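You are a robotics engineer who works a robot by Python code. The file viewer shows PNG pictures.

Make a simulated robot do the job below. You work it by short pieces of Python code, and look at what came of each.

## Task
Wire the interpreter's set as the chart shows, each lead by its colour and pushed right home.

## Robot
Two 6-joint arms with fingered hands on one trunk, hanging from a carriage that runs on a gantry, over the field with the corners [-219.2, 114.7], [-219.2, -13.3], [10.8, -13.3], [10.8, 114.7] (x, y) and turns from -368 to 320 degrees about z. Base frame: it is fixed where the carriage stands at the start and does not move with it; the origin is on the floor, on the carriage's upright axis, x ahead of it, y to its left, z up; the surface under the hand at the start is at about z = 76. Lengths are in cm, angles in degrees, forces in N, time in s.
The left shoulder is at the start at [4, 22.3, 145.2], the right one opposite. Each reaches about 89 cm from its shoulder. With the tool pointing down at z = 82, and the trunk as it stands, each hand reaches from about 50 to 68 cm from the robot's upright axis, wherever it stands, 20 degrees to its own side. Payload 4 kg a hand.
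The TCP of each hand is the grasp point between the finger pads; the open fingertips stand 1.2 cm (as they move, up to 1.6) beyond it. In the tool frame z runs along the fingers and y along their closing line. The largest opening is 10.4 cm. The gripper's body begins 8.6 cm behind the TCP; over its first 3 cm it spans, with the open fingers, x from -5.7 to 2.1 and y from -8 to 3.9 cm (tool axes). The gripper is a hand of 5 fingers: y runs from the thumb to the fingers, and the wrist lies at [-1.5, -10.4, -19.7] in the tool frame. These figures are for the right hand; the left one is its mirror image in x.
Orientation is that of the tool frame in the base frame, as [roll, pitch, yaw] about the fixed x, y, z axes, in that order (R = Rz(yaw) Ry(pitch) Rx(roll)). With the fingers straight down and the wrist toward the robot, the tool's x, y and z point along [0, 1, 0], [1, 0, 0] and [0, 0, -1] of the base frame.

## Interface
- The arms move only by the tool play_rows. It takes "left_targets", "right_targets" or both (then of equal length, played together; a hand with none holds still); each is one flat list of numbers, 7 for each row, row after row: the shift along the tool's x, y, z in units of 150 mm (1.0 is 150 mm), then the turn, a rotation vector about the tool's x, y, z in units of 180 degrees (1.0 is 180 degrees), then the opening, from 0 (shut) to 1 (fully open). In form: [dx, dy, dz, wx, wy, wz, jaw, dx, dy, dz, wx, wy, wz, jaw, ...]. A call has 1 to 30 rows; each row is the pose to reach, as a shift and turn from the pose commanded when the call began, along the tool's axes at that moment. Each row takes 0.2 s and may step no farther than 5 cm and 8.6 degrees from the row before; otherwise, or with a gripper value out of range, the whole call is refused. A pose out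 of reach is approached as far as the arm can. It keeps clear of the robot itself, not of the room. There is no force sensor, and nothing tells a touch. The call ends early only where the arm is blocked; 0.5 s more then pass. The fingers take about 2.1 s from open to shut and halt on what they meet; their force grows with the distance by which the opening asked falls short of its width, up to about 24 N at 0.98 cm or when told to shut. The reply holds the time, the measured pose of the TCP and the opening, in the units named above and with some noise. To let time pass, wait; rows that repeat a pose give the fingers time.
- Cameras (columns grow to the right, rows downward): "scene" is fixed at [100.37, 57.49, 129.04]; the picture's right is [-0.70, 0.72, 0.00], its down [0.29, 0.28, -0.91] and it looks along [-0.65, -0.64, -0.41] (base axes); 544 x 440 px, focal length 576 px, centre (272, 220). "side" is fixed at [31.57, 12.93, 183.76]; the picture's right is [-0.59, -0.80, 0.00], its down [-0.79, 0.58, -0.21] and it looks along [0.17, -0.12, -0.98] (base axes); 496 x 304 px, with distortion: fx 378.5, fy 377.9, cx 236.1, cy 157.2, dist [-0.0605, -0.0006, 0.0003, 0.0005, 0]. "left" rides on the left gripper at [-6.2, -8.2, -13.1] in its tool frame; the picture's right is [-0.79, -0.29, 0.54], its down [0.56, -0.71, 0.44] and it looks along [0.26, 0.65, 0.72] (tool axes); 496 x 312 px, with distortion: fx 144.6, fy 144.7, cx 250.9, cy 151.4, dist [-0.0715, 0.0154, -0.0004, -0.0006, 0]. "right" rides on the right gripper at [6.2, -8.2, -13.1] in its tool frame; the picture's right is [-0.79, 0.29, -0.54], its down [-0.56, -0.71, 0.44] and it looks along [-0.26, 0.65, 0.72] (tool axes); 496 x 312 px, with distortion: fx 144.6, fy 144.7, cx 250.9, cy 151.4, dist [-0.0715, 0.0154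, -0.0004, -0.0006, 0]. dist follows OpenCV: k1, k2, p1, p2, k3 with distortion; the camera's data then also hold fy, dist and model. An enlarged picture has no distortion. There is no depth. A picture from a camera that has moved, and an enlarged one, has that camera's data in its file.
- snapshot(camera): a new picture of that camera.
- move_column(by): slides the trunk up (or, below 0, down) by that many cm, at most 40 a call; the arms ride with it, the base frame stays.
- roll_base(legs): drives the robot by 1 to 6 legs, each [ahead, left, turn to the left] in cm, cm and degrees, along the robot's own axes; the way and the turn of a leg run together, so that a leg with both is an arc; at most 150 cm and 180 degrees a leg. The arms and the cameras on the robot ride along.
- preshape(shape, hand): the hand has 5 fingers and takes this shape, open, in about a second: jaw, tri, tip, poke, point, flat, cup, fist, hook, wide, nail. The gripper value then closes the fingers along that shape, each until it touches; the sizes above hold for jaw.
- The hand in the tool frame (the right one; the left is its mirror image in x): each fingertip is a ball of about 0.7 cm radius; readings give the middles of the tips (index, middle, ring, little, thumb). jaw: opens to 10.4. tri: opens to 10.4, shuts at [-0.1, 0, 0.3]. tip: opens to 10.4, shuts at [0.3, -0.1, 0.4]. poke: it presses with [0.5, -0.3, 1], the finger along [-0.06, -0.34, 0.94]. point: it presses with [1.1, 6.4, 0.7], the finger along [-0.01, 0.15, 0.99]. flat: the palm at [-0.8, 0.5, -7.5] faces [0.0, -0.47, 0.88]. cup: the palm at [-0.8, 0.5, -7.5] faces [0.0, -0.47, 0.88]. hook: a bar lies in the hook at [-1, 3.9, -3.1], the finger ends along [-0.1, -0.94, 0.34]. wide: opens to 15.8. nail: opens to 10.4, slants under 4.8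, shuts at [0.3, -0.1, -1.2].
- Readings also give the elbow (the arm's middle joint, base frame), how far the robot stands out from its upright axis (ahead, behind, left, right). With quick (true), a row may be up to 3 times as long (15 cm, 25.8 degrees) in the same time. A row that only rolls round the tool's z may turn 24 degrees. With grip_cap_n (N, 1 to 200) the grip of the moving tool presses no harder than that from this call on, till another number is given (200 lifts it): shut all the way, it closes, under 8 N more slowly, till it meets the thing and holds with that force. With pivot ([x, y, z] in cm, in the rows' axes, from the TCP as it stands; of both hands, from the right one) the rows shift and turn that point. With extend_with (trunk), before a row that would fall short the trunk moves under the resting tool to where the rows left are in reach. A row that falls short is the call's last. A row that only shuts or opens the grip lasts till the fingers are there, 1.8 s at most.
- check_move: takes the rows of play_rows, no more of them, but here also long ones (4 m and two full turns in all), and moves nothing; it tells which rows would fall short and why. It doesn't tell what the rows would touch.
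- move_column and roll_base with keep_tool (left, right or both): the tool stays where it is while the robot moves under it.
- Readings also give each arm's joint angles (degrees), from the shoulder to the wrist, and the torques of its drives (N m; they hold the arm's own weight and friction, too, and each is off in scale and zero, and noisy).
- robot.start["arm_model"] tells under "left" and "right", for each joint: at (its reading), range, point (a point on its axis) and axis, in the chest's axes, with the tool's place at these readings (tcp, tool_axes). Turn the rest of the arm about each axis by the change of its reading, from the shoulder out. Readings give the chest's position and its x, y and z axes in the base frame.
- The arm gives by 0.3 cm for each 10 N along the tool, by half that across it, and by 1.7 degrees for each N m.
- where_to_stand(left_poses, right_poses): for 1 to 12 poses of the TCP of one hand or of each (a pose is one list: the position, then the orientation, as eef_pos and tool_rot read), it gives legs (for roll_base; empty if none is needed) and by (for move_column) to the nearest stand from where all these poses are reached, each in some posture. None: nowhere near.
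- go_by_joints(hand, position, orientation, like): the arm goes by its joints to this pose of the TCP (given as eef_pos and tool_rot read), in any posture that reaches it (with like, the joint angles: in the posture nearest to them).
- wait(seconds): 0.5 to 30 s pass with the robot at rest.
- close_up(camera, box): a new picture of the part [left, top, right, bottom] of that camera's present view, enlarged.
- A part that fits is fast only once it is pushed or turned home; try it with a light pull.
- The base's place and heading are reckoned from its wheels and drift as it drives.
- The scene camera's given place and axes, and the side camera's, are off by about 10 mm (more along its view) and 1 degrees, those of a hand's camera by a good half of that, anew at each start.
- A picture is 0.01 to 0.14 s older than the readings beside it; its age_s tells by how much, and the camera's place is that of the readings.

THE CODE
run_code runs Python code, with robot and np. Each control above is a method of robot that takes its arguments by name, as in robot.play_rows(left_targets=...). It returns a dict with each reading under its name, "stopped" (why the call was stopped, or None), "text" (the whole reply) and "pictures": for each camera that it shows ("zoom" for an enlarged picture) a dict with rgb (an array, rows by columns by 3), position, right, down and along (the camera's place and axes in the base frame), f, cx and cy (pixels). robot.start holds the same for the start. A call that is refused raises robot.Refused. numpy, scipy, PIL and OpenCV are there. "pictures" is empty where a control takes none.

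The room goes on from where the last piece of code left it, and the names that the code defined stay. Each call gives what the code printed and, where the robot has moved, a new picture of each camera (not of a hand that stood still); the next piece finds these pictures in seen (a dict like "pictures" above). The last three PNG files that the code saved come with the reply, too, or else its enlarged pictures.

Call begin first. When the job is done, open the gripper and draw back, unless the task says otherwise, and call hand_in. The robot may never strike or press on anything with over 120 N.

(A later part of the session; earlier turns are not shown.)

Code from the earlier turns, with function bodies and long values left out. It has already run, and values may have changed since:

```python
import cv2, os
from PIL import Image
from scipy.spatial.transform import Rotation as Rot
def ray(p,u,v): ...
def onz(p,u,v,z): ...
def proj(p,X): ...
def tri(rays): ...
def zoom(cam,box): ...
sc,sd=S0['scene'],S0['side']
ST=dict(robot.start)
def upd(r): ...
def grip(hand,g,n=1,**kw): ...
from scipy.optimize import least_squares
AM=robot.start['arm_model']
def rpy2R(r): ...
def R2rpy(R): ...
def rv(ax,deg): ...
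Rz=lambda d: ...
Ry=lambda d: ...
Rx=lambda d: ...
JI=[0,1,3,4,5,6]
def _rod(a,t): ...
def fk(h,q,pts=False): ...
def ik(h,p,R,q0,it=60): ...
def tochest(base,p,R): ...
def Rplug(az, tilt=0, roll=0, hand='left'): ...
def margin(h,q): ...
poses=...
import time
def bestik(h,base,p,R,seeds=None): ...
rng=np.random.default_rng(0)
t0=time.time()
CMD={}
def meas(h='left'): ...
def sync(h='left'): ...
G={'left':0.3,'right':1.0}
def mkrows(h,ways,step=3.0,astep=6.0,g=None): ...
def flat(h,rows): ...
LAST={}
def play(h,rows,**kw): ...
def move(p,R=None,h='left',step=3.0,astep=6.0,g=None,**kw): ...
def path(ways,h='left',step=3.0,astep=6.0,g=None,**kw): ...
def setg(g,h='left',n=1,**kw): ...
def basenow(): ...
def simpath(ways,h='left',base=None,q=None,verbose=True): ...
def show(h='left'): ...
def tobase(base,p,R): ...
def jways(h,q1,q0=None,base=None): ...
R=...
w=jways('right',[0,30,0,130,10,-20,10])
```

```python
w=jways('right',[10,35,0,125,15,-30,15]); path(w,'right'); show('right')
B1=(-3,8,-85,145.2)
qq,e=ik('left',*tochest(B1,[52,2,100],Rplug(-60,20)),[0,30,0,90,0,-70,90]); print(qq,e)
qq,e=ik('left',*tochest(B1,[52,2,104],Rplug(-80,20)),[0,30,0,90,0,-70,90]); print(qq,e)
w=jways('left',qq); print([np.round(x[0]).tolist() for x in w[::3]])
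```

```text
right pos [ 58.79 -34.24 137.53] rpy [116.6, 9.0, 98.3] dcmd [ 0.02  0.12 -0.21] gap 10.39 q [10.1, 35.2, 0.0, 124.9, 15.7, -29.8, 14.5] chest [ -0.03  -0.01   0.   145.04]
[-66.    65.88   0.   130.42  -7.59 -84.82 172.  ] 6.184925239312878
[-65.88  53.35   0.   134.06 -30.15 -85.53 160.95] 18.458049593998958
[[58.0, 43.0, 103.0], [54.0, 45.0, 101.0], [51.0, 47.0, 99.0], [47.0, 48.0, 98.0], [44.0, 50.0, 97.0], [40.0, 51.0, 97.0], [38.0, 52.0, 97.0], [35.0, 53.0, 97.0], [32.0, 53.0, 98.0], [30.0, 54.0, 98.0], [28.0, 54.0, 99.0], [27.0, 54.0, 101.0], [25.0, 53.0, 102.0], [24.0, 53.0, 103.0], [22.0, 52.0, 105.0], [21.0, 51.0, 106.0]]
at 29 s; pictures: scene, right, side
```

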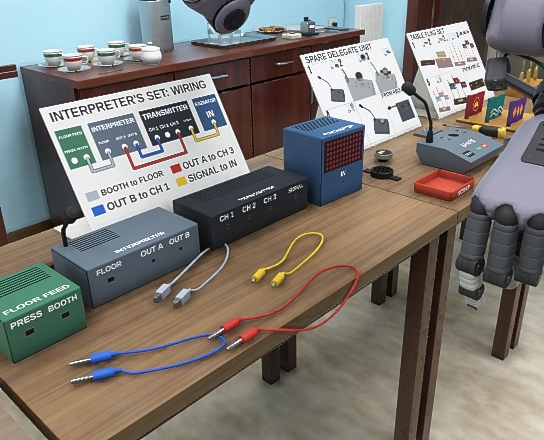

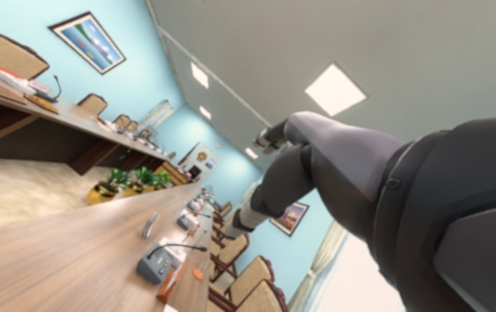

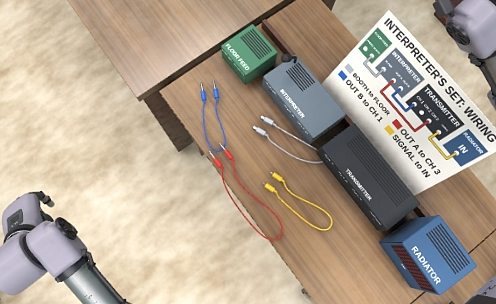

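```python
def bfk(h,Q):
    m=AM[h]; N=len(Q); R=np.tile(np.eye(3),(N,1,1)); t=np.zeros((N,3)); P=[];A=[]
    for i in JI:
        a=np.array(m['axis'][i]);a=a/np.linalg.norm(a); p=np.array(m['point'][i])
        P.append(R@p+t);A.append(R@a)
        K=np.array([[0,-a[2],a[1]],[a[2],0,-a[0]],[-a[1],a[0],0]]); th=np.radians(Q[:,i]-m['at'][i])[:,None,None]
        Ri=np.eye(3)+np.sin(th)*K+(1-np.cos(th))*(K@K)
        t=np.einsum('nij,nj->ni',R,p-Ri@p)+t; R=R@Ri
    return R@np.array(m['tcp'])+t,R@np.array(m['tool_axes']).T,np.stack(P,1),np.stack(A,1)
def bik(h,p,R,Q,it=25):
    Q=np.array(Q,float); rg=np.array(AM[h]['range'])
    for k in range(it):
        pp,RR,P,A=bfk(h,Q)
        D=R@RR.transpose(0,2,1); v=np.stack([D[:,2,1]-D[:,1,2],D[:,0,2]-D[:,2,0],D[:,1,0]-D[:,0,1]],1)/2
        s=np.linalg.norm(v,axis=1)+1e-9; ang=np.arctan2(s,(np.trace(D,axis1=1,axis2=2)-1)/2)
        e=np.concatenate([p-pp,20*v*(ang/s)[:,None]],1)
        Jt=np.concatenate([np.cross(A,pp[:,None]-P),20*A],2)
        dq=np.degrees(np.linalg.solve(Jt@Jt.transpose(0,2,1)+np.eye(6),(Jt@e[:,:,None]))[:,:,0])
        dq/=np.maximum(1,abs(dq).max(1)/25)[:,None]
        Q[:,JI]+=dq; Q=np.clip(Q,rg[:,0],rg[:,1])
    err=np.linalg.norm(e,axis=1); mg=np.minimum(Q-rg[:,0],rg[:,1]-Q)[:,JI].min(1)
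    sv=np.linalg.svd(Jt,compute_uv=False)[:,-1]
    return Q,err,mg,sv,P
def stands(plist,h='left',N=3000,xr=(-45,10.5),yr=(-12,55),hr=(-150,-20),zr=(120,150),seed=0,top=6,q0=[10,20,0,80,0,-70,90]):
    rng=np.random.default_rng(seed)
    Bs=np.c_[rng.uniform(*xr,N),rng.uniform(*yr,N),rng.uniform(*hr,N),rng.uniform(*zr,N)]
    Q=np.tile(np.array(q0,float),(N,1)); sc=np.full(N,999.); Qs=[]
    for p,R in plist:
        BR=Rot.from_euler('z',Bs[:,2:3],degrees=True).as_matrix().transpose(0,2,1)
        pc=np.einsum('nij,nj->ni',BR,np.array(p,float)-Bs[:,[0,1,3]])
        Q,err,mg,sv,P=bik(h,pc,BR@R,Q)
        sc=np.minimum(sc,np.where(err<0.2,np.minimum(mg,sv*5),-err)); Qs.append(Q.copy())
        k=sc>0; Bs,Q,sc=Bs[k],Q[k],sc[k]; Qs=[x[k] for x in Qs]
        if not len(sc): print('none'); return None
    o=np.argsort(-sc)[:top]
    for i in o: print(np.round(Bs[i]),round(sc[i]),[np.round(x[i][JI]).astype(int).tolist() for x in Qs][:5])
    return Bs[o],[x[o] for x in Qs]
t0=time.time()
for tilt in (0,25):
  print('tilt',tilt)
  r_=stands([([48,-14,80],Rplug(-90,tilt)),([48,0,92],Rplug(-90,tilt)),([33,-14,80],Rplug(-90,tilt)),([60,0,88],Rplug(-30,tilt)),([70,-5,77],Rplug(8,tilt)),([51,3,77],Rplug(15,tilt)),([51,3,87],Rplug(15,tilt))],N=6000)
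print(time.time()-t0)
```

```text
tilt 0
none
tilt 25
[  5.  -6. -50. 140.] 2 [[-28, -3, 98, -30, -31, 77], [-58, 29, 125, -29, -37, 107], [-43, -21, 97, -66, -17, 97], [-22, 13, 106, -32, -81, 128], [20, 9, 39, -31, -81, 163]]
2.6506426334381104
at 29 s; pictures: none, as the robot has not moved
```

```python
def seq(h,tilt,pick,az,sx,sy=-16):
    P=lambda a,t=tilt: Rplug(a,t,0,h)
    pk=np.array(pick,float)
    return [(pk,P(az)),(pk+[0,0,8],P(az)),([(pk[0]+sx)/2,-3,85],P(-40)),([sx,sy+12,84],P(-90)),([sx,sy,80],P(-90))]
jobs={'blue-B':([70,-7,77],8,44.5),'blue-CH1':([70,-4,77],8,33),'red-A':([51,1,77],15,49),'red-CH3':([51,5,77],15,23),'yel-SIG':([37,-6,77],20,15),'grey-BOOTH':([52,-12,77],25,70)}
for k,j in jobs.items():
  for tilt in (25,):
    print(k,tilt,'left'); r_=stands(seq('left',tilt,*j),'left',N=6000,hr=(-170,-20),top=2,q0=[10,10,0,70,-20,-90,140])
    print(k,tilt,'right'); r_=stands(seq('right',tilt,*j),'right',N=6000,hr=(-60,100),yr=(-12,70),top=2,q0=[10,30,0,70,0,-70,0])
```

```text
blue-B 25 left
[  0. -12. -41. 133.] 18 [[28, 7, 39, -36, -83, 152], [25, 9, 60, -34, -97, 142], [-17, 13, 109, -28, -75, 109], [-45, 22, 123, -11, -38, 77], [-26, -5, 113, -14, -44, 51]]
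[ -3.  -6. -42. 129.] 14 [[39, 6, 31, -37, -85, 152], [35, 7, 52, -36, -99, 141], [-7, 10, 110, -29, -83, 102], [-35, 19, 130, -5, -54, 69], [-17, -9, 115, -16, -55, 48]]
blue-B 25 right
none
blue-CH1 25 left
[ -9.   5. -72. 130.] 11 [[25, 33, 34, -7, -87, 159], [15, 40, 59, 1, -104, 158], [-34, 40, 118, -8, -96, 151], [-55, 11, 130, -36, -52, 109], [-31, -3, 116, -36, -55, 92]]
[ -9.  -3. -59. 131.] 10 [[35, 25, 23, -21, -78, 155], [26, 29, 52, -15, -98, 148], [-26, 30, 115, -16, -89, 132], [-56, 16, 129, -30, -44, 100], [-32, -6, 118, -30, -48, 75]]
blue-CH1 25 right
none
red-A 25 left
[ -8. -11. -26. 134.] 17 [[18, -4, 54, -46, -87, 151], [16, -5, 72, -47, -98, 139], [-2, -4, 95, -38, -64, 91], [-7, 14, 103, 14, -53, 38], [3, -5, 87, -3, -47, 34]]
[-19.  -6. -29. 128.] 17 [[41, -1, 28, -43, -85, 153], [37, -1, 50, -43, -98, 141], [17, 0, 83, -33, -72, 90], [12, 15, 92, 16, -60, 38], [22, -1, 74, -1, -52, 37]]
red-A 25 right
none
red-CH3 25 left
[-23.  -9. -41. 132.] 16 [[31, 17, 34, -28, -80, 152], [25, 20, 57, -24, -96, 143], [-11, 12, 106, -28, -76, 106], [-39, 19, 125, -7, -44, 70], [-22, -7, 112, -15, -47, 50]]
[-21.  -6. -47. 133.] 14 [[22, 20, 44, -21, -86, 155], [17, 24, 65, -17, -101, 149], [-16, 14, 108, -29, -79, 114], [-44, 16, 124, -16, -42, 79], [-25, -7, 110, -22, -44, 60]]
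red-CH3 25 right
[  5.  56. -16. 139.] 5 [[18, 5, 45, -35, -28, 94], [12, 5, 70, -22, -45, 78], [9, 9, 71, -35, -77, 129], [8, 15, 69, -18, -106, 166], [35, 22, 13, -20, -74, 166]]
[ -3.  49. -16. 137.] 4 [[28, -3, 32, -51, -30, 107], [22, -4, 59, -34, -47, 84], [18, -1, 63, -45, -81, 131], [17, 5, 65, -28, -111, 167], [34, 14, 26, -23, -88, 168]]
yel-SIG 25 left
[-32. -11. -36. 131.] 11 [[39, 4, 26, -36, -86, 161], [33, 4, 51, -36, -102, 150], [-11, 9, 108, -29, -75, 100], [-36, 23, 125, -1, -46, 66], [-19, -6, 112, -10, -50, 44]]
[-39.  -9. -41. 123.] 9 [[49, 10, 22, -33, -91, 156], [46, 11, 44, -33, -106, 145], [-1, 21, 112, -18, -92, 100], [-39, 56, 131, 2, -52, 100], [-9, 6, 120, -5, -68, 53]]
yel-SIG 25 right
[ 10.  51. -32. 142.] 12 [[9, 7, 56, 0, -23, 48], [4, 8, 79, 1, -40, 48], [-5, -2, 83, -47, -66, 121], [1, 3, 76, -35, -98, 157], [19, 12, 41, -28, -80, 160]]
[  9.  48. -37. 144.] 9 [[12, 1, 49, -7, -18, 47], [6, 1, 75, -3, -37, 44], [-4, -8, 77, -55, -62, 122], [2, -3, 70, -42, -94, 158], [22, 6, 34, -35, -77, 163]]
grey-BOOTH 25 left
[ -7. -10. -25. 127.] 4 [[38, -17, 34, -49, -100, 166], [35, -19, 52, -54, -111, 153], [17, -1, 87, -32, -73, 84], [31, 16, 67, 22, -57, 25], [40, 3, 47, 8, -44, 29]]
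[ -5.  -8. -27. 127.] 2 [[34, -19, 39, -50, -103, 166], [33, -21, 55, -56, -113, 154], [14, -2, 91, -34, -74, 85], [26, 16, 75, 20, -58, 30], [35, 2, 55, 5, -47, 33]]
grey-BOOTH 25 right
none
at 29 s; pictures: none, as the robot has not moved
```

```python
print([proj(sc,[0,0,z]) for z in (110,120,130)])
qR=[10,80,0,115,15,-30,15]
p,R,P,A=fk('right',qR,True); print(p,P[2],P[4],R[:,2])
w=jways('right',qR); path(w,'right'); show('right')
B1=(-4,-9,-38,145.)
qq,e=ik('left',*tochest((-4,-9,-38,136),[55,2,95],Rplug(-80,25)),[0,20,0,90,0,-60,70]); print(qq,e)
w=jways('left',qq); print([np.round(x[0]).tolist() for x in w[::3]])
zc=zoom('side',[320,0,496,200])
```

```text
[array([423.78,  72.27]), array([429.61,  16.89]), array([435.91, -42.9 ])]
[ 58.25 -51.42   4.6 ] [  8.02 -56.19  -5.36] [ 36.22 -48.53   7.22] [ 0.79 -0.51 -0.35]
right pos [ 58.24 -51.5  149.52] rpy [124.1, 51.4, 85.3] dcmd [ 0.02 -0.07 -0.12] gap 10.39 q [8.4, 81.5, 0.0, 114.4, 12.9, -28.7, 18.3] chest [ -0.04  -0.02   0.   145.05]
[-35.56  56.23   0.   120.76   3.88 -48.31 103.36] 0.006021233646108946
[[58.0, 43.0, 103.0], [56.0, 46.0, 102.0], [53.0, 48.0, 102.0], [51.0, 49.0, 101.0], [49.0, 50.0, 102.0], [47.0, 51.0, 102.0], [45.0, 51.0, 102.0], [44.0, 50.0, 103.0], [43.0, 49.0, 103.0], [41.0, 47.0, 104.0], [40.0, 45.0, 104.0]]
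at 33 s; pictures: scene, right, side, 040_zoom.png
```

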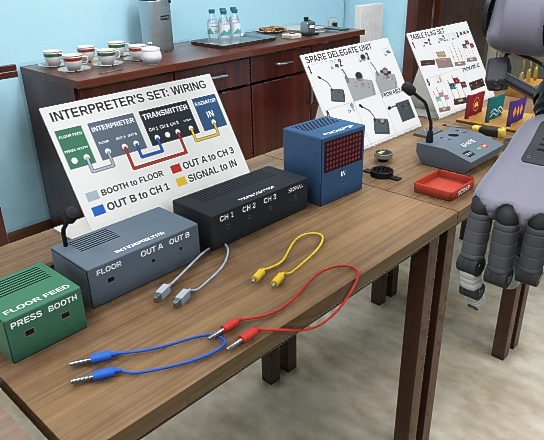

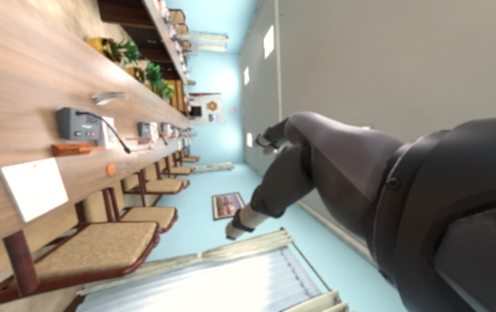

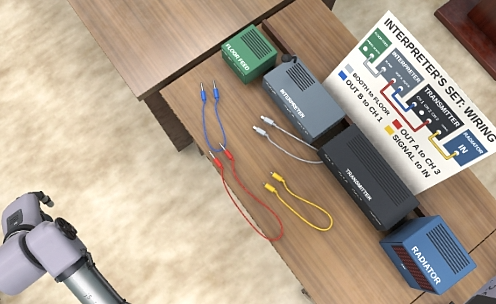

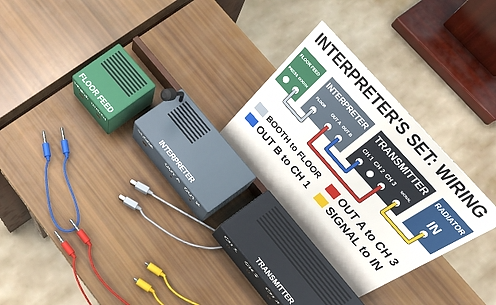

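```python
REF={}
for name,cam,box in [('s1','scene',[0,260,120,380]),('s2','scene',[85,205,205,310]),('s3','scene',[195,165,315,255]),('s4','scene',[280,110,380,210]),('s5','scene',[55,335,145,400]),('s6','scene',[205,260,295,355]),('s7','scene',[140,265,210,320]),
   ('t1','side',[190,20,300,110]),('t2','side',[245,50,355,150]),('t3','side',[310,120,425,235]),('t4','side',[370,205,485,300]),('t5','side',[195,135,300,205])]:
    REF[name]=zoom(cam,box)
qq,e=ik('left',*tochest((-4,-9,-38,136),[55,2,95],Rplug(-80,25)),[0,20,0,90,0,-60,70])
path(jways('left',qq)); show()
r=upd(robot.roll_base(legs=[[-4,-9,0],[0,0,-38]])); sync('left'); sync('right'); print(r['text'])
def savep(name,p): Image.fromarray(p['rgb']).save(name+'.png')
savep('a',REF['s6']); savep('b',REF['t5']); savep('c',REF['s4'])
```

```text
left pos [ 39.62  44.96 104.13] rpy [-180.0, 25.0, 137.9] dcmd [-0.06 -0.01  0.08] gap 3.12 q [-36.1, 56.7, 0.0, 120.9, 3.5, -48.1, 104.2] chest [ -0.03  -0.02   0.   145.04]
clock: 42.6
left_eef_pos: [55.05, 1.53, 104.06]
left_tool_rot: [-180.0, 24.9, 99.4]
left_finger_gap: 3.12
left_shape: tip
left_fingertips: [[-0.67, 2.16, 0.43], [1.02, -0.34, -4.75], [2.66, -0.64, -5.66], [4.22, -1.03, -6.19], [0.0, -2.33, 0.26]]
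left_joint angles: [-36.1, 56.8, 0.0, 120.8, 3.6, -48.1, 104.2]
left_joint torques: [2.66, 13.41, 0.05, 3.7, -1.73, 0.46, -0.03]
left_elbow: [24.47, 33.87, 127.94]
right_eef_pos: [9.52, -85.57, 149.46]
right_tool_rot: [124.0, 51.3, 46.5]
right_finger_gap: 10.39
right_shape: jaw
right_fingertips: [[1.14, 5.8, 0.21], [-0.94, 5.85, 0.36], [-3.04, 5.88, -0.03], [-5.47, 5.53, -1.86], [0.06, -5.84, 0.18]]
right_joint angles: [9.1, 80.6, 0.0, 114.6, 13.9, -29.2, 16.5]
right_joint torques: [9.18, 14.96, -0.64, 0.62, -0.77, 0.28, 0.17]
right_elbow: [-32.68, -58.14, 140.04]
trunk travel left (down, up): [-62.4, 17.6]
robot x, y, heading: [-4.1, -8.98, -38.6]
stands out: [63.2, 11.7, 59.1, 63.3]
chest position: [-3.99, -8.99, 145.1]
chest axes: [[0.7821, -0.6232, 0.0], [0.6232, 0.7821, 0.0], [0.0, 0.0, 1.0]]
at 43 s; pictures: scene, right, left, side, a.png, b.png, c.png
```

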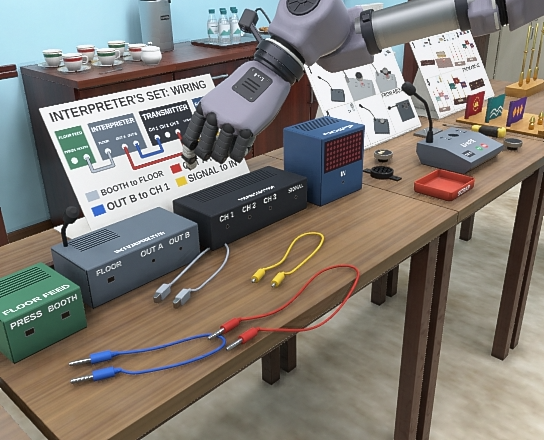

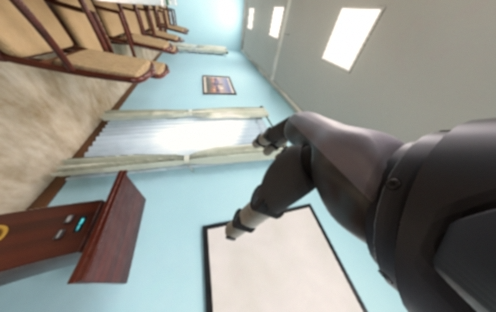

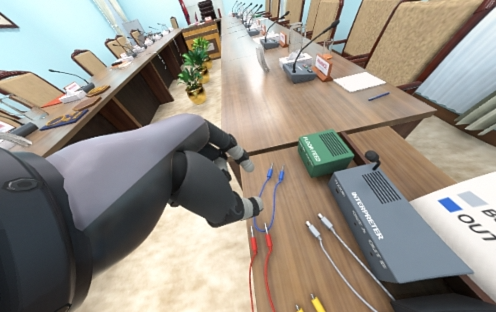

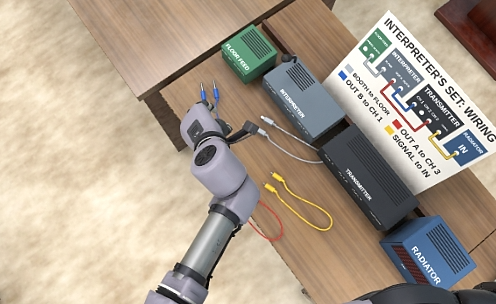

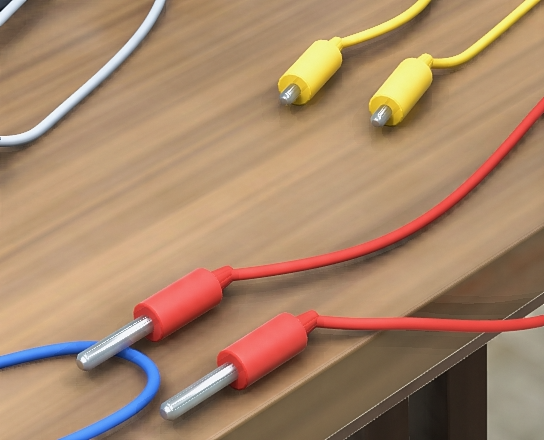

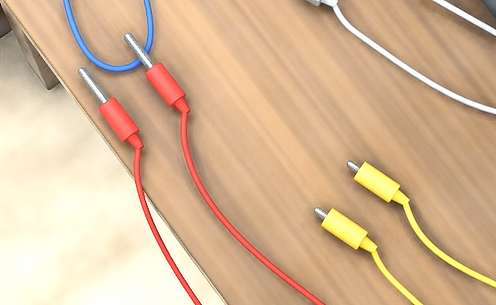

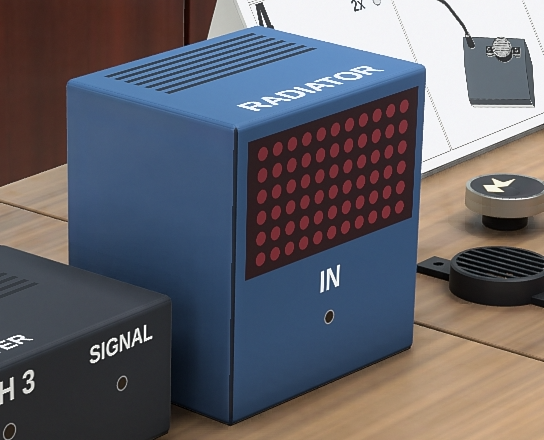

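```python
def col(by,**kw):
    r=upd(robot.move_column(by=float(by),**kw)); sync('left'); sync('right'); return r
def snap(cam='left'):
    r=upd(robot.snapshot(camera=cam)); p=r['pictures'][cam]; return p
def safe(ways,h='left',minm=3,**kw):
    mm,me,q=simpath(ways,h)
    if me>0.3 or mm<minm: print('NOT MOVED'); return False
    return path(ways,h,**kw)
col(-10); show()
safe([([52,-1,88],Rplug(-90,25))]); show()
p=snap(); print(list(LAST['r'].keys())); 
z=zoom('left',[300,130,470,260]); print({a:b for a,b in z.items() if a!='rgb'})
pt,Rt=meas()
print(Rt.T@(p['position']-pt), Rt.T@np.c_[p['right'],p['down'],p['along']])
```

```text
left pos [55.05  1.42 94.07] rpy [179.9, 24.9, 99.3] dcmd [0. 0. 0.] gap 3.12 q [-36.2, 56.8, 0.0, 120.8, 3.5, -48.0, 104.2] chest [ -4.01  -9.04 -38.57 135.08]
sim: margin 25.7 err 0.01 q [-30.  38. 115.   8. -43.  75.]
left pos [52.04 -1.02 88.08] rpy [180.0, 24.9, 89.9] dcmd [ 0.04 -0.02  0.08] gap 3.12 q [-29.5, 37.4, 0.0, 115.3, 7.6, -43.3, 74.4] chest [ -3.98  -9.01 -38.57 135.08]
['stopped', 'text', 'clock', 'left_eef_pos', 'left_tool_rot', 'left_finger_gap', 'left_shape', 'left_fingertips', 'left_joint angles', 'left_joint torques', 'left_elbow', 'right_eef_pos', 'right_tool_rot', 'right_finger_gap', 'right_shape', 'right_fingertips', 'right_joint angles', 'right_joint torques', 'right_elbow', "left joints allow a turn about the tool's z of", 'trunk travel left (down, up)', 'robot x, y, heading', 'stands out', 'chest position', 'chest axes', 'pictures']
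{'position': array([ 43.75,  -1.04, 102.56]), 'right': array([-0.29, -0.94, -0.16]), 'down': array([-0.7 ,  0.33, -0.63]), 'along': array([ 0.65, -0.07, -0.76]), 'f': 319.6, 'cx': -71.0, 'cy': 50.9, 'age_s': 0.016}
[ -6.13  -8.29 -13.12] [[-0.79  0.56  0.26]
 [-0.29 -0.71  0.65]
 [ 0.54  0.44  0.72]]
at 46 s; pictures: scene, right, left, side, 061_zoom.png
```

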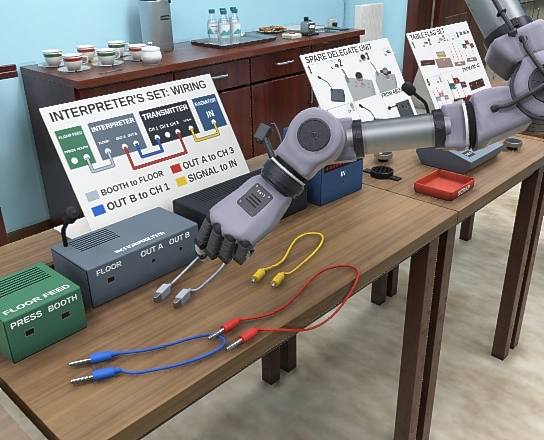

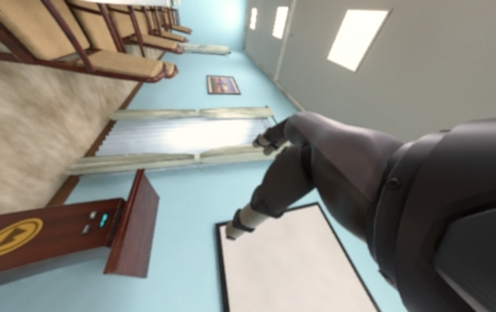

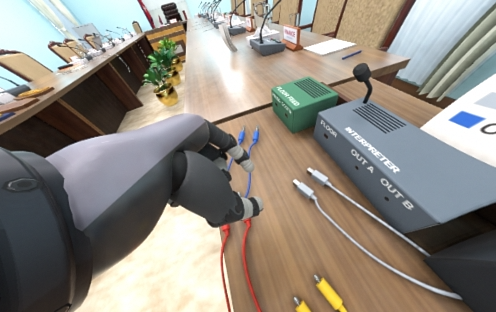

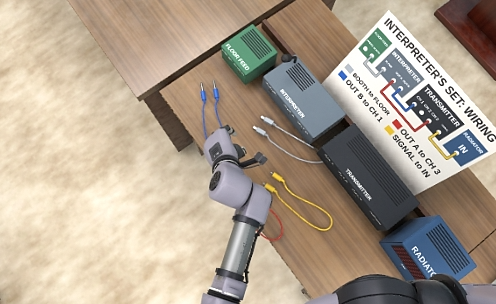

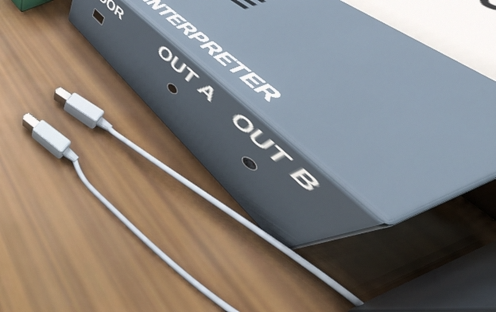

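```python
L0=p; Z0=z
SCpx={'PRESS':(29.6,332.5),'BOOTH':(65.5,315.5),'FLOOR':(111,280.5),'OUTA':(153.3,260.8),'OUTB':(180.5,248.7),'CH1':(227.3,226.8),'CH2':(249.4,217.3),'CH3':(270.3,208.3),'SIG':(295.7,197.3),'IN':(343.2,182.2)}
for k,uv in {'FLOOR':(98,19),'OUTA':(173,89),'OUTB':(250,163)}.items():
    print(k,tri([ray(sc,*SCpx[k]),ray(Z0,*uv)]))
def zoomat(cam,pic,X,fac=6.0):
    u,v=proj(pic,X); H,W=pic['rgb'].shape[:2]; w=W/fac/2; h=H/fac/2
    u=np.clip(u,w,W-w); v=np.clip(v,h,H-h)
    return zoom(cam,[round(u-w),round(v-h),round(u+w),round(v+h)])
def projN(p,X):
    X=np.array(X,float)-p['position']; c=X@np.c_[p['right'],p['down'],p['along']]
    x,y=c[...,0]/c[...,2],c[...,1]/c[...,2]
    if p.get('dist') is not None:
        k1,k2,p1,p2,k3=p['dist']; r2=x*x+y*y; k=1+k1*r2+k2*r2*r2+k3*r2**3
        x,y=x*k+2*p1*x*y+p2*(r2+2*x*x),y*k+p1*(r2+2*y*y)+2*p2*x*y
    return np.stack([p['cx']+p['f']*x,p['cy']+p.get('fy',p['f'])*y],-1)
def rect(p,C,ex,ey,hw,hh,res=0.02):
    # picture of the plane through C; columns along ex, rows along ey
    a=np.arange(-round(hw/res),round(hw/res)+1)*res; b=np.arange(-round(hh/res),round(hh/res)+1)*res
    X=np.array(C,float)+a[None,:,None]*np.array(ex,float)+b[:,None,None]*np.array(ey,float)
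    uv=projN(p,X).astype(np.float32)-PIXOFF
    return cv2.remap(p['rgb'],uv[...,0],uv[...,1],cv2.INTER_CUBIC)
PIXOFF=0.0
def save(name,im): Image.fromarray(np.ascontiguousarray(im)).save(name+'.png')
ims=[]
for k,uv in {'FLOOR':(98,19),'OUTA':(173,89),'OUTB':(250,163)}.items():
    X=tri([ray(sc,*SCpx[k]),ray(Z0,*uv)])[0]
    zz=zoomat('left',L0,X); print(zz['f'],zz['cx'],zz['cy']); ims.append(rect(zz,X,[-1,0,0],[0,0,-1],2.5,2.5))
save('a',np.hstack(ims)); savep('b',zz)
zz=zoomat('left',L0,[53,-12.5,77]); savep('c',zz)
```

```text
FLOOR (array([ 59.77, -18.33,  81.1 ]), [0.67, 0.67])
OUTA (array([ 51.53, -18.1 ,  81.77]), [0.64, 0.64])
OUTB (array([ 45.94, -17.73,  82.29]), [0.58, 0.58])
804.5 -196.2 257.3
779.1 -367.7 82.2
751.7 -522.0 -89.4
at 46 s; pictures: a.png, b.png, c.png
```

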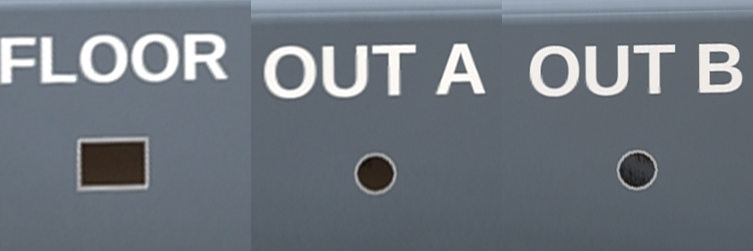

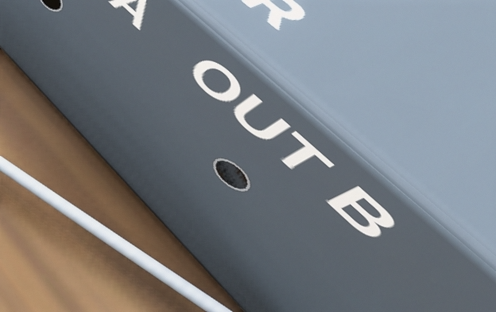

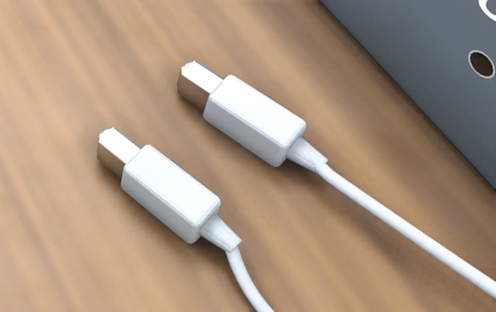

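```python
SOCK={'PRESS':[73.5,-15,80.6],'BOOTH':[69.2,-15.3,80.8],'FLOOR':[59.8,-18.3,81.1],'OUTA':[51.5,-18.1,81.5],'OUTB':[45.9,-17.9,81.6],'CH1':[34,-18.5,82],'CH2':[29,-18.5,82],'CH3':[24,-18.5,82],'SIG':[17,-18.5,82],'IN':[1,-17,83]}
SOCK={k:np.array(v,float) for k,v in SOCK.items()}
RECTS=('PRESS','BOOTH','FLOOR')
def ringT(k,res=0.02,s=1.0):
    n=int(0.95/res); a=np.arange(-n,n+1)*res; x,y=np.meshgrid(a,a)
    d=np.maximum(abs(x)-0.68*s,abs(y)-0.5*s) if k in RECTS else np.hypot(x,y)-0.39*s
    T=np.exp(-d*d/(2*0.03**2))-0.5*np.exp(-d*d/(2*0.06**2))
    return T.astype(np.float32)
def detect(k,p,X,hw=2.2,ex=(-1,0,0)):
    im=rect(p,X,ex,[0,0,-1],hw,hw); g=cv2.cvtColor(im,cv2.COLOR_RGB2GRAY).astype(np.float32)
    g=cv2.GaussianBlur(g,(0,0),0.8)-cv2.GaussianBlur(g,(0,0),3.5); best=None
    for s in (0.94,0.97,1,1.03,1.06):
        T=ringT(k,s=s); c=cv2.matchTemplate(g,T,cv2.TM_CCOEFF_NORMED); c[~np.isfinite(c)]=0
        j,i=np.unravel_index(np.argmax(c[1:-1,1:-1]),np.array(c.shape)-2); j+=1;i+=1
        if best is None or c[j,i]>best[0]:
            di=0.5*(c[j,i-1]-c[j,i+1])/(c[j,i-1]-2*c[j,i]+c[j,i+1]-1e-9); dj=0.5*(c[j-1,i]-c[j+1,i])/(c[j-1,i]-2*c[j,i]+c[j+1,i]-1e-9)
            best=(float(c[j,i]),i+di+T.shape[1]//2,j+dj+T.shape[0]//2,s)
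    n=round(hw/0.02); Y=X+np.array(ex)*(best[1]-n)*0.02+np.array([0,0,-1])*(best[2]-n)*0.02
    im=im.copy(); cv2.drawMarker(im,(int(round(best[1])),int(round(best[2]))),(255,0,0),cv2.MARKER_CROSS,12,1); cv2.putText(im,'%s %.2f'%(k,best[0]),(2,im.shape[0]-4),0,0.6,(255,255,0),1)
    return best[0],projN(p,Y),im,best[3]
VIEWS=[]
def inview(pic,X,m=12):
    if (np.array(X)-pic['position'])@pic['along']<0.35*np.linalg.norm(np.array(X)-pic['position']): return False
    u,v=proj(pic,X); H,W=pic['rgb'].shape[:2]; return m<u<W-m and m<v<H-m
def takeview(keys,extra=()):
    pic=snap(); v={'pic':pic,'pose':meas(),'cmd':CMD['left'],'q':ST['left_joint angles'],'z':{},'base':basenow()}
    for k in keys:
        if inview(pic,SOCK[k]): v['z'][k]=zoomat('left',pic,SOCK[k])
    for k,X in extra:
        if inview(pic,X): v['z'][k]=zoomat('left',pic,X)
    VIEWS.append(v); return v
EXTRA=[('grey',[53,-12.5,77]),('blue',[70.5,-5.5,77]),('red',[52,3,77]),('yel',[37.5,-4.5,77])]
cal=[([52,-1,88],-90,25,0),([60,0,85],-90,35,0),([66,-2,86],-70,25,0),([64,-3,86],-40,20,0),([56,-3,86],-60,35,-15),([50,-4,85],-105,30,0),([44,-2,86],-90,35,10),([42,-6,86],-100,20,-15),([48,3,87],-80,40,15),([58,-6,88],-100,35,15)]
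prev=None
for p_,az,t,ro in cal:
    if safe([(p_,Rplug(az,t,ro))]):
        v=takeview(['PRESS','BOOTH','FLOOR','OUTA','OUTB','CH1'],EXTRA); print(list(v['z']))
save('a',np.vstack([np.hstack([v['pic']['rgb'] for v in VIEWS[i:i+3]]) for i in (0,3)]))
```

```text
sim: margin 28.7 err 0.0 q [-30.  37. 115.   8. -43.  75.]
['PRESS', 'BOOTH', 'FLOOR', 'OUTA', 'OUTB', 'grey', 'blue', 'red']
sim: margin 34.8 err 0.01 q [-19.  40.  96.  30. -27.  61.]
['PRESS', 'BOOTH', 'FLOOR', 'OUTA', 'OUTB', 'grey', 'blue', 'red']
sim: margin 48.7 err 0.01 q [ -2.  28.  90.   2. -51.  77.]
['PRESS', 'BOOTH', 'FLOOR', 'blue']
sim: margin 37.1 err 0.0 q [  6.  14.  86. -24. -74.  99.]
['PRESS', 'BOOTH', 'blue', 'red']
sim: margin 36.6 err 0.0 q [-18.  27. 107.   5. -55.  99.]
['PRESS', 'BOOTH', 'FLOOR', 'OUTA', 'grey', 'blue', 'red']
sim: margin 33.2 err 0.0 q [-27.  35. 111.  29. -34.  47.]
['PRESS', 'BOOTH', 'FLOOR', 'OUTA', 'OUTB', 'CH1', 'grey', 'blue', 'red', 'yel']
sim: margin 24.7 err 0.02 q [-41.  24. 110. -30. -16.  98.]
['PRESS', 'BOOTH', 'FLOOR', 'OUTA', 'OUTB', 'CH1', 'grey', 'blue', 'red', 'yel']
sim: margin 20.2 err 0.01 q [-24.  21. 124.  17. -69.  50.]
['PRESS', 'BOOTH', 'FLOOR', 'OUTA', 'OUTB', 'CH1', 'grey', 'blue', 'red', 'yel']
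sim: margin 0.0 err 0.66 q [-45.  42.  99. -82. -22. 172.]
NOT MOVED
sim: margin 23.0 err 0.01 q [-19.  33. 101.  22. -19.  49.]
['PRESS', 'BOOTH', 'FLOOR', 'OUTA', 'OUTB', 'grey', 'blue']
at 58 s; pictures: scene, left, side, a.png
```

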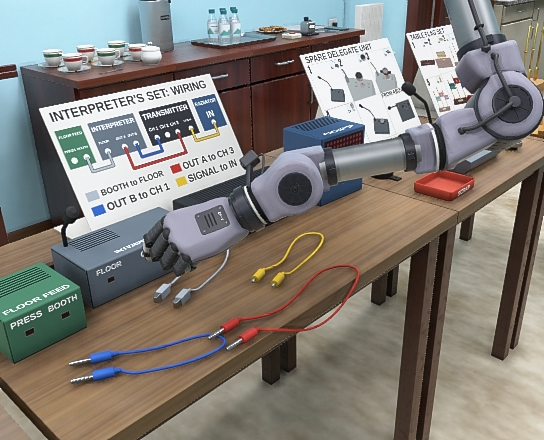

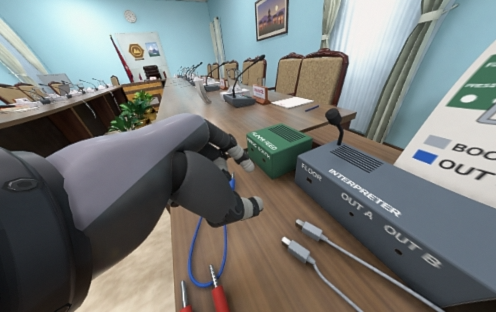

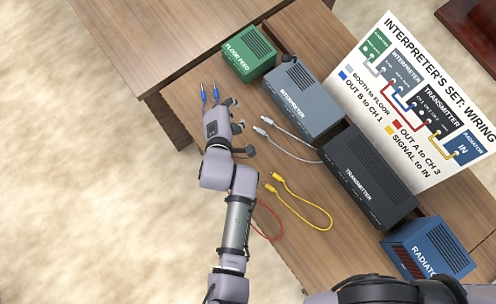

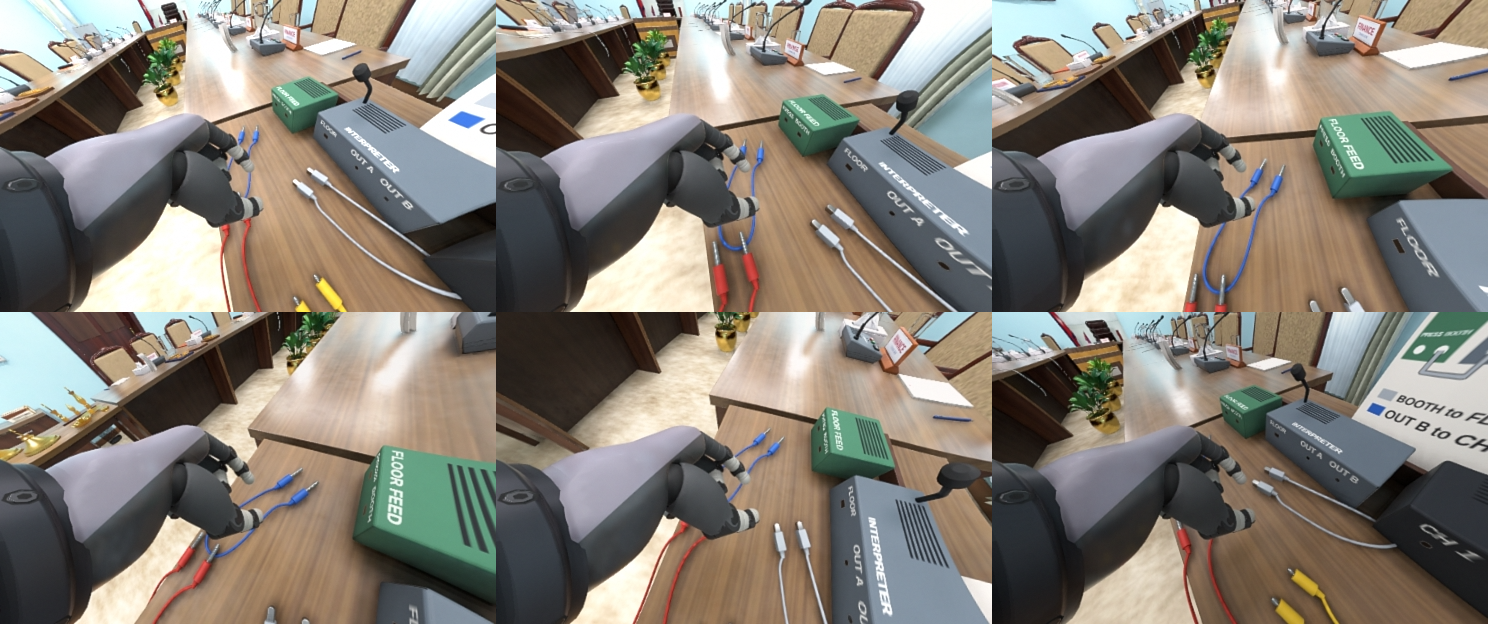

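```python
safe([([56,-2,89],Rplug(-90,25,-5))])
def grid(ims,nc):
    h=max(i.shape[0] for i in ims); w=max(i.shape[1] for i in ims); nr=-(-len(ims)//nc)
    o=np.zeros((h*nr,w*nc,3),np.uint8)
    for n,i in enumerate(ims): o[n//nc*h:n//nc*h+i.shape[0],n%nc*w:n%nc*w+i.shape[1]]=i
    return o
OBS=[];ims=[]
for n,v in enumerate(VIEWS):
    for k in v['z']:
        if k in SOCK:
            s,uv,im,scl=detect(k,v['z'][k],SOCK[k],hw=3.0); OBS.append((n,k,uv,s,scl)); cv2.putText(im,str(n),(2,20),0,0.7,(255,255,0),1); ims.append(cv2.resize(im,None,fx=0.6,fy=0.6,interpolation=cv2.INTER_AREA))
save('a',grid(ims,8))
```

```text
sim: margin 32.3 err 0.01 q [-20.  41. 112.  21. -50.  69.]
at 59 s; pictures: scene, left, side, a.png
```

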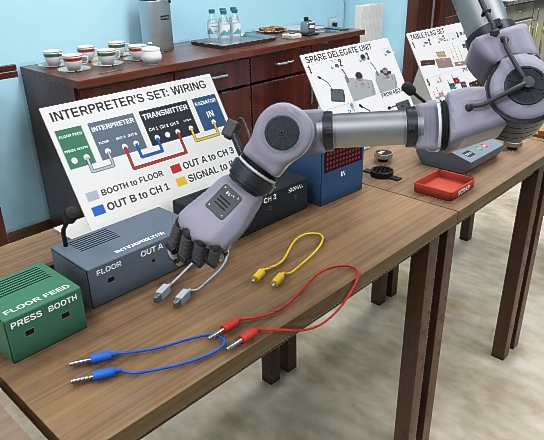

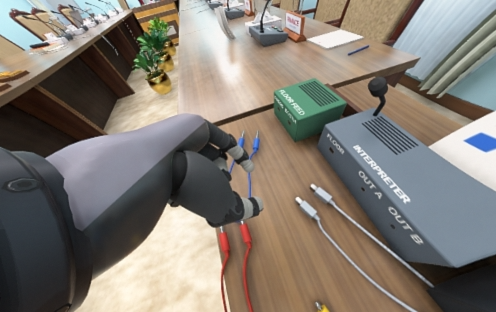

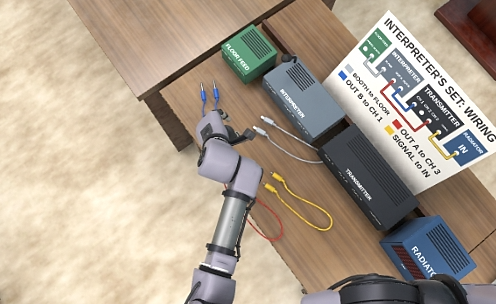

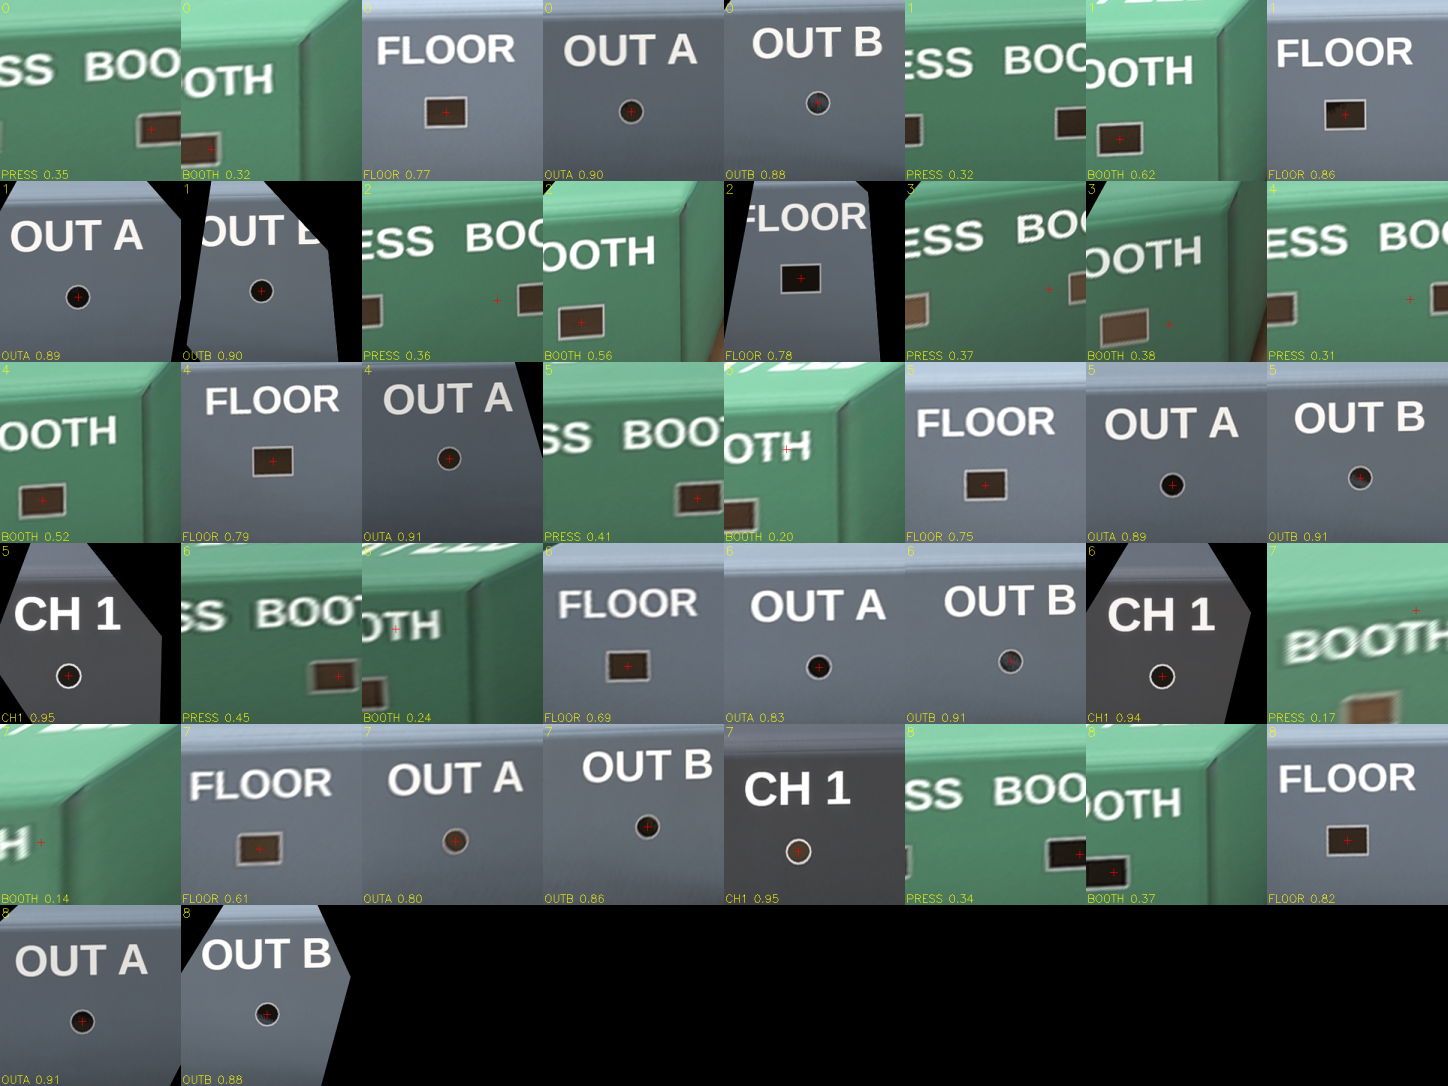

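```python
HE=np.zeros(6)
def corr(p,he=None,dv=None,tcp=None):
    he=HE if he is None else he
    A=np.c_[p['right'],p['down'],p['along']]; pos=p['position']+A@he[:3]; A=A@Rot.from_rotvec(np.radians(he[3:6])).as_matrix()
    if dv is not None:
        D=Rot.from_rotvec(np.radians(dv[3:])).as_matrix(); pos=tcp+D@(pos-tcp)+dv[:3]; A=D@A
    q=dict(p); q['position']=pos; q['right'],q['down'],q['along']=A.T; return q
def bundle(obs,sp=0.05,sr=0.1,px=0.7):
    # obs: (view, point name, zoom key, uv)
    keys=sorted({o[1] for o in obs}); nv=len(VIEWS)
    X0=[tri([ray(corr(VIEWS[o[0]]['z'][o[2]]),*o[3]) for o in obs if o[1]==k])[0] for k in keys]
    def res(x):
        he=x[:6]; dv=x[6:6+6*nv].reshape(nv,6); P=x[6+6*nv:].reshape(-1,3); r=[]
        for n,k,zk,uv in obs:
            r.append((projN(corr(VIEWS[n]['z'][zk],he,dv[n],VIEWS[n]['pose'][0]),P[keys.index(k)])-uv)/px)
        return np.r_[np.concatenate(r),(dv[:,:3]/sp).ravel(),(dv[:,3:]/sr).ravel(),he[:3]/0.6,he[3:]/0.6]
    s=least_squares(res,np.r_[HE,np.zeros(6*nv),np.ravel(X0)],loss='soft_l1',f_scale=2)
    C=np.linalg.inv(s.jac.T@s.jac); sd_=np.sqrt(np.diag(C))
    P=s.x[6+6*nv:].reshape(-1,3)
    print('he',s.x[:6].round(3),'sd',sd_[:6].round(3)); print('px rms',np.sqrt(np.mean(s.fun[:2*len(obs)]**2))*px); print(s.x[6:6+6*nv].reshape(nv,6))
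    return s.x[:6],dict(zip(keys,P)),s.x[6:6+6*nv].reshape(nv,6),sd_[6+6*nv:].reshape(-1,3)
ob=[(n,k,k,uv) for n,k,uv,s,scl in OBS if s>0.5]
HE,P,DV,SD=bundle(ob); print(P)
for k in P: SOCK[k]=P[k]
SOCK['PRESS']=SOCK['BOOTH']+[5,0,0]
ob=[]
for n,v in enumerate(VIEWS):
    for k in v['z']:
        if k in SOCK:
            s,uv,im,scl=detect(k,corr(v['z'][k]),SOCK[k],hw=2.0); print(n,k,round(s,2),scl,end='; ')
            if s>0.55: ob.append((n,k,k,uv))
HE,P,DV,SD=bundle(ob); print(P,SD)
```

```text
he [ 0.26 -0.33 -0.11  0.51  0.13  0.6 ] sd [0.14 0.13 0.11 0.2  0.2  0.22]
px rms 0.13393648601639382
[[ 0.01  0.02 -0.03  0.05  0.02  0.04]
 [-0.    0.02 -0.01  0.01 -0.02 -0.02]
 [-0.03  0.   -0.    0.    0.01 -0.02]
 [-0.    0.    0.   -0.    0.    0.  ]
 [ 0.03  0.    0.   -0.   -0.04 -0.01]
 [ 0.01  0.02  0.03 -0.03  0.01  0.04]
 [-0.02 -0.01 -0.01  0.01  0.02 -0.04]
 [ 0.   -0.01  0.   -0.01 -0.03 -0.02]
 [ 0.   -0.04  0.01 -0.03  0.01  0.03]]
{'BOOTH': array([ 70.67, -15.22,  80.16]), 'CH1': array([ 34.52, -19.27,  80.27]), 'FLOOR': array([ 60.49, -19.12,  80.14]), 'OUTA': array([ 51.99, -19.14,  80.14]), 'OUTB': array([ 46.  , -19.15,  80.13])}
0 PRESS 0.48 1; 0 BOOTH 0.56 1; 0 FLOOR 0.82 1; 0 OUTA 0.91 1.03; 0 OUTB 0.89 1.03; 1 PRESS 0.63 1.03; 1 BOOTH 0.73 1; 1 FLOOR 0.88 1; 1 OUTA 0.87 1.03; 1 OUTB 0.92 1.03; 2 PRESS 0.58 1.06; 2 BOOTH 0.71 1.03; 2 FLOOR 0.85 1; 3 PRESS 0.34 1.06; 3 BOOTH 0.6 1.06; 4 PRESS 0.53 1.03; 4 BOOTH 0.66 1.03; 4 FLOOR 0.87 1; 4 OUTA 0.89 1.03; 5 PRESS 0.5 1; 5 BOOTH 0.57 1; 5 FLOOR 0.81 1; 5 OUTA 0.88 1.03; 5 OUTB 0.9 1.03; 5 CH1 0.96 1.03; 6 PRESS 0.48 1; 6 BOOTH 0.53 1; 6 FLOOR 0.73 1; 6 OUTA 0.81 1.03; 6 OUTB 0.88 1.03; 6 CH1 0.93 1.03; 7 PRESS 0.2 1; 7 BOOTH 0.33 1; 7 FLOOR 0.68 1; 7 OUTA 0.82 1.06; 7 OUTB 0.84 1.03; 7 CH1 0.96 1.03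; 8 PRESS 0.48 1.03; 8 BOOTH 0.57 1.03; 8 FLOOR 0.86 1; 8 OUTA 0.89 1.03; 8 OUTB 0.89 1.03; he [ 0.22 -0.3  -0.13  0.57  0.14  0.55] sd [0.12 0.11 0.09 0.18 0.18 0.19]
px rms 0.13446060049310354
[[ 0.02  0.02 -0.04  0.05  0.06  0.06]
 [-0.    0.01 -0.    0.01 -0.03 -0.03]
 [-0.02  0.01  0.    0.    0.01 -0.02]
 [-0.01 -0.01 -0.01 -0.    0.01 -0.02]
 [ 0.04  0.01  0.01  0.   -0.06 -0.01]
 [-0.    0.02  0.04 -0.03 -0.02  0.05]
 [-0.02 -0.01 -0.01  0.01  0.02 -0.04]
 [-0.   -0.01 -0.   -0.   -0.02 -0.03]
 [ 0.01 -0.04  0.01 -0.03  0.03  0.03]]
{'BOOTH': array([ 70.64, -15.16,  80.23]), 'CH1': array([ 34.52, -19.25,  80.28]), 'FLOOR': array([ 60.49, -19.07,  80.17]), 'OUTA': array([ 51.99, -19.1 ,  80.16]), 'OUTB': array([ 46.01, -19.12,  80.14]), 'PRESS': array([ 76.22, -15.  ,  80.26])} [[0.09 0.12 0.14]
 [0.1  0.12 0.14]
 [0.08 0.12 0.13]
 [0.08 0.11 0.12]
 [0.09 0.11 0.12]
 [0.17 0.14 0.19]]
at 59 s; pictures: none, as the robot has not moved
```

```python
HE,P,DV,SD=bundle(ob,0.03,0.05,0.2); print(P)
for k in P: SOCK[k]=P[k]
def vz(n,k): return corr(VIEWS[n]['z'][k],HE,DV[n],VIEWS[n]['pose'][0])
# table height by plane sweep on the wood grain
def hp(im):
    g=cv2.cvtColor(im,cv2.COLOR_RGB2GRAY).astype(np.float32); return cv2.GaussianBlur(g,(0,0),2)-cv2.GaussianBlur(g,(0,0),10)
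for key,C in [('grey',[56,-10,76]),('grey',[55,-8,76]),('yel',[41,-7,76]),('blue',[70,-10,76])]:
    out=[]
    ns=[n for n,v in enumerate(VIEWS) if key in v['z']]
    for zt in np.arange(75.4,76.8,0.1):
        I=[rect(vz(n,key),[C[0],C[1],zt],[1,0,0],[0,-1,0],1.5,1.5) for n in ns]
        I=[hp(i).ravel() for i in I if (i.sum(2)==0).mean()<0.001]
        c=np.corrcoef(I) if len(I)>1 else np.zeros((2,2)); out.append((round(zt,1),len(I),round(float(np.median(c[np.triu_indices(len(c),1)])),2)))
    print(key,sorted(out,key=lambda o:-o[2])[:4])
ims=[]
for n in (0,1,4,5,6,7,8): 
    im=rect(vz(n,'grey'),[53,-12.5,77.6],[1,0,0],[0,-1,0],4,4,0.025).copy(); cv2.putText(im,str(n),(2,20),0,0.7,(255,255,0),1); ims.append(im)
save('a',grid(ims,4))
ims=[]
for n in (0,1,2,3,4,7,8): 
    im=rect(vz(n,'blue'),[71.5,-5.5,76.7],[1,0,0],[0,-1,0],5,4,0.025).copy(); cv2.putText(im,str(n),(2,20),0,0.7,(255,255,0),1); ims.append(im)
save('b',grid(ims,4))
```

```text
he [ 0.24 -0.29 -0.13  0.57  0.12  0.58] sd [0.06 0.06 0.06 0.09 0.09 0.1 ]
px rms 0.08000832550269228
[[ 0.03  0.01 -0.05  0.03  0.09  0.07]
 [ 0.    0.01 -0.    0.01 -0.05 -0.03]
 [-0.02  0.01  0.01 -0.    0.01 -0.02]
 [-0.02 -0.01 -0.01  0.    0.01 -0.01]
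 [ 0.04  0.01  0.01  0.   -0.07 -0.02]
 [-0.01  0.03  0.06 -0.01 -0.01  0.06]
 [-0.02 -0.01 -0.01  0.01  0.02 -0.03]
 [-0.   -0.01 -0.   -0.   -0.03 -0.03]
 [ 0.01 -0.05  0.   -0.03  0.04  0.03]]
{'BOOTH': array([ 70.63, -15.17,  80.23]), 'CH1': array([ 34.5 , -19.23,  80.29]), 'FLOOR': array([ 60.48, -19.08,  80.17]), 'OUTA': array([ 51.99, -19.11,  80.14]), 'OUTB': array([ 46.  , -19.14,  80.12]), 'PRESS': array([ 76.19, -15.  ,  80.28])}
grey [(np.float64(76.7), 6, 0.32), (np.float64(76.6), 6, 0.26), (np.float64(76.5), 6, 0.22), (np.float64(76.4), 6, 0.2)]
grey [(np.float64(76.2), 4, 0.46), (np.float64(76.1), 4, 0.45), (np.float64(76.3), 4, 0.44), (np.float64(76.0), 4, 0.42)]
yel [(np.float64(75.4), 0, 0.0), (np.float64(75.5), 0, 0.0), (np.float64(75.6), 0, 0.0), (np.float64(75.7), 0, 0.0)]
blue [(np.float64(76.2), 8, 0.95), (np.float64(76.3), 8, 0.94), (np.float64(76.1), 8, 0.93), (np.float64(76.4), 8, 0.91)]
at 59 s; pictures: a.png, b.png
```

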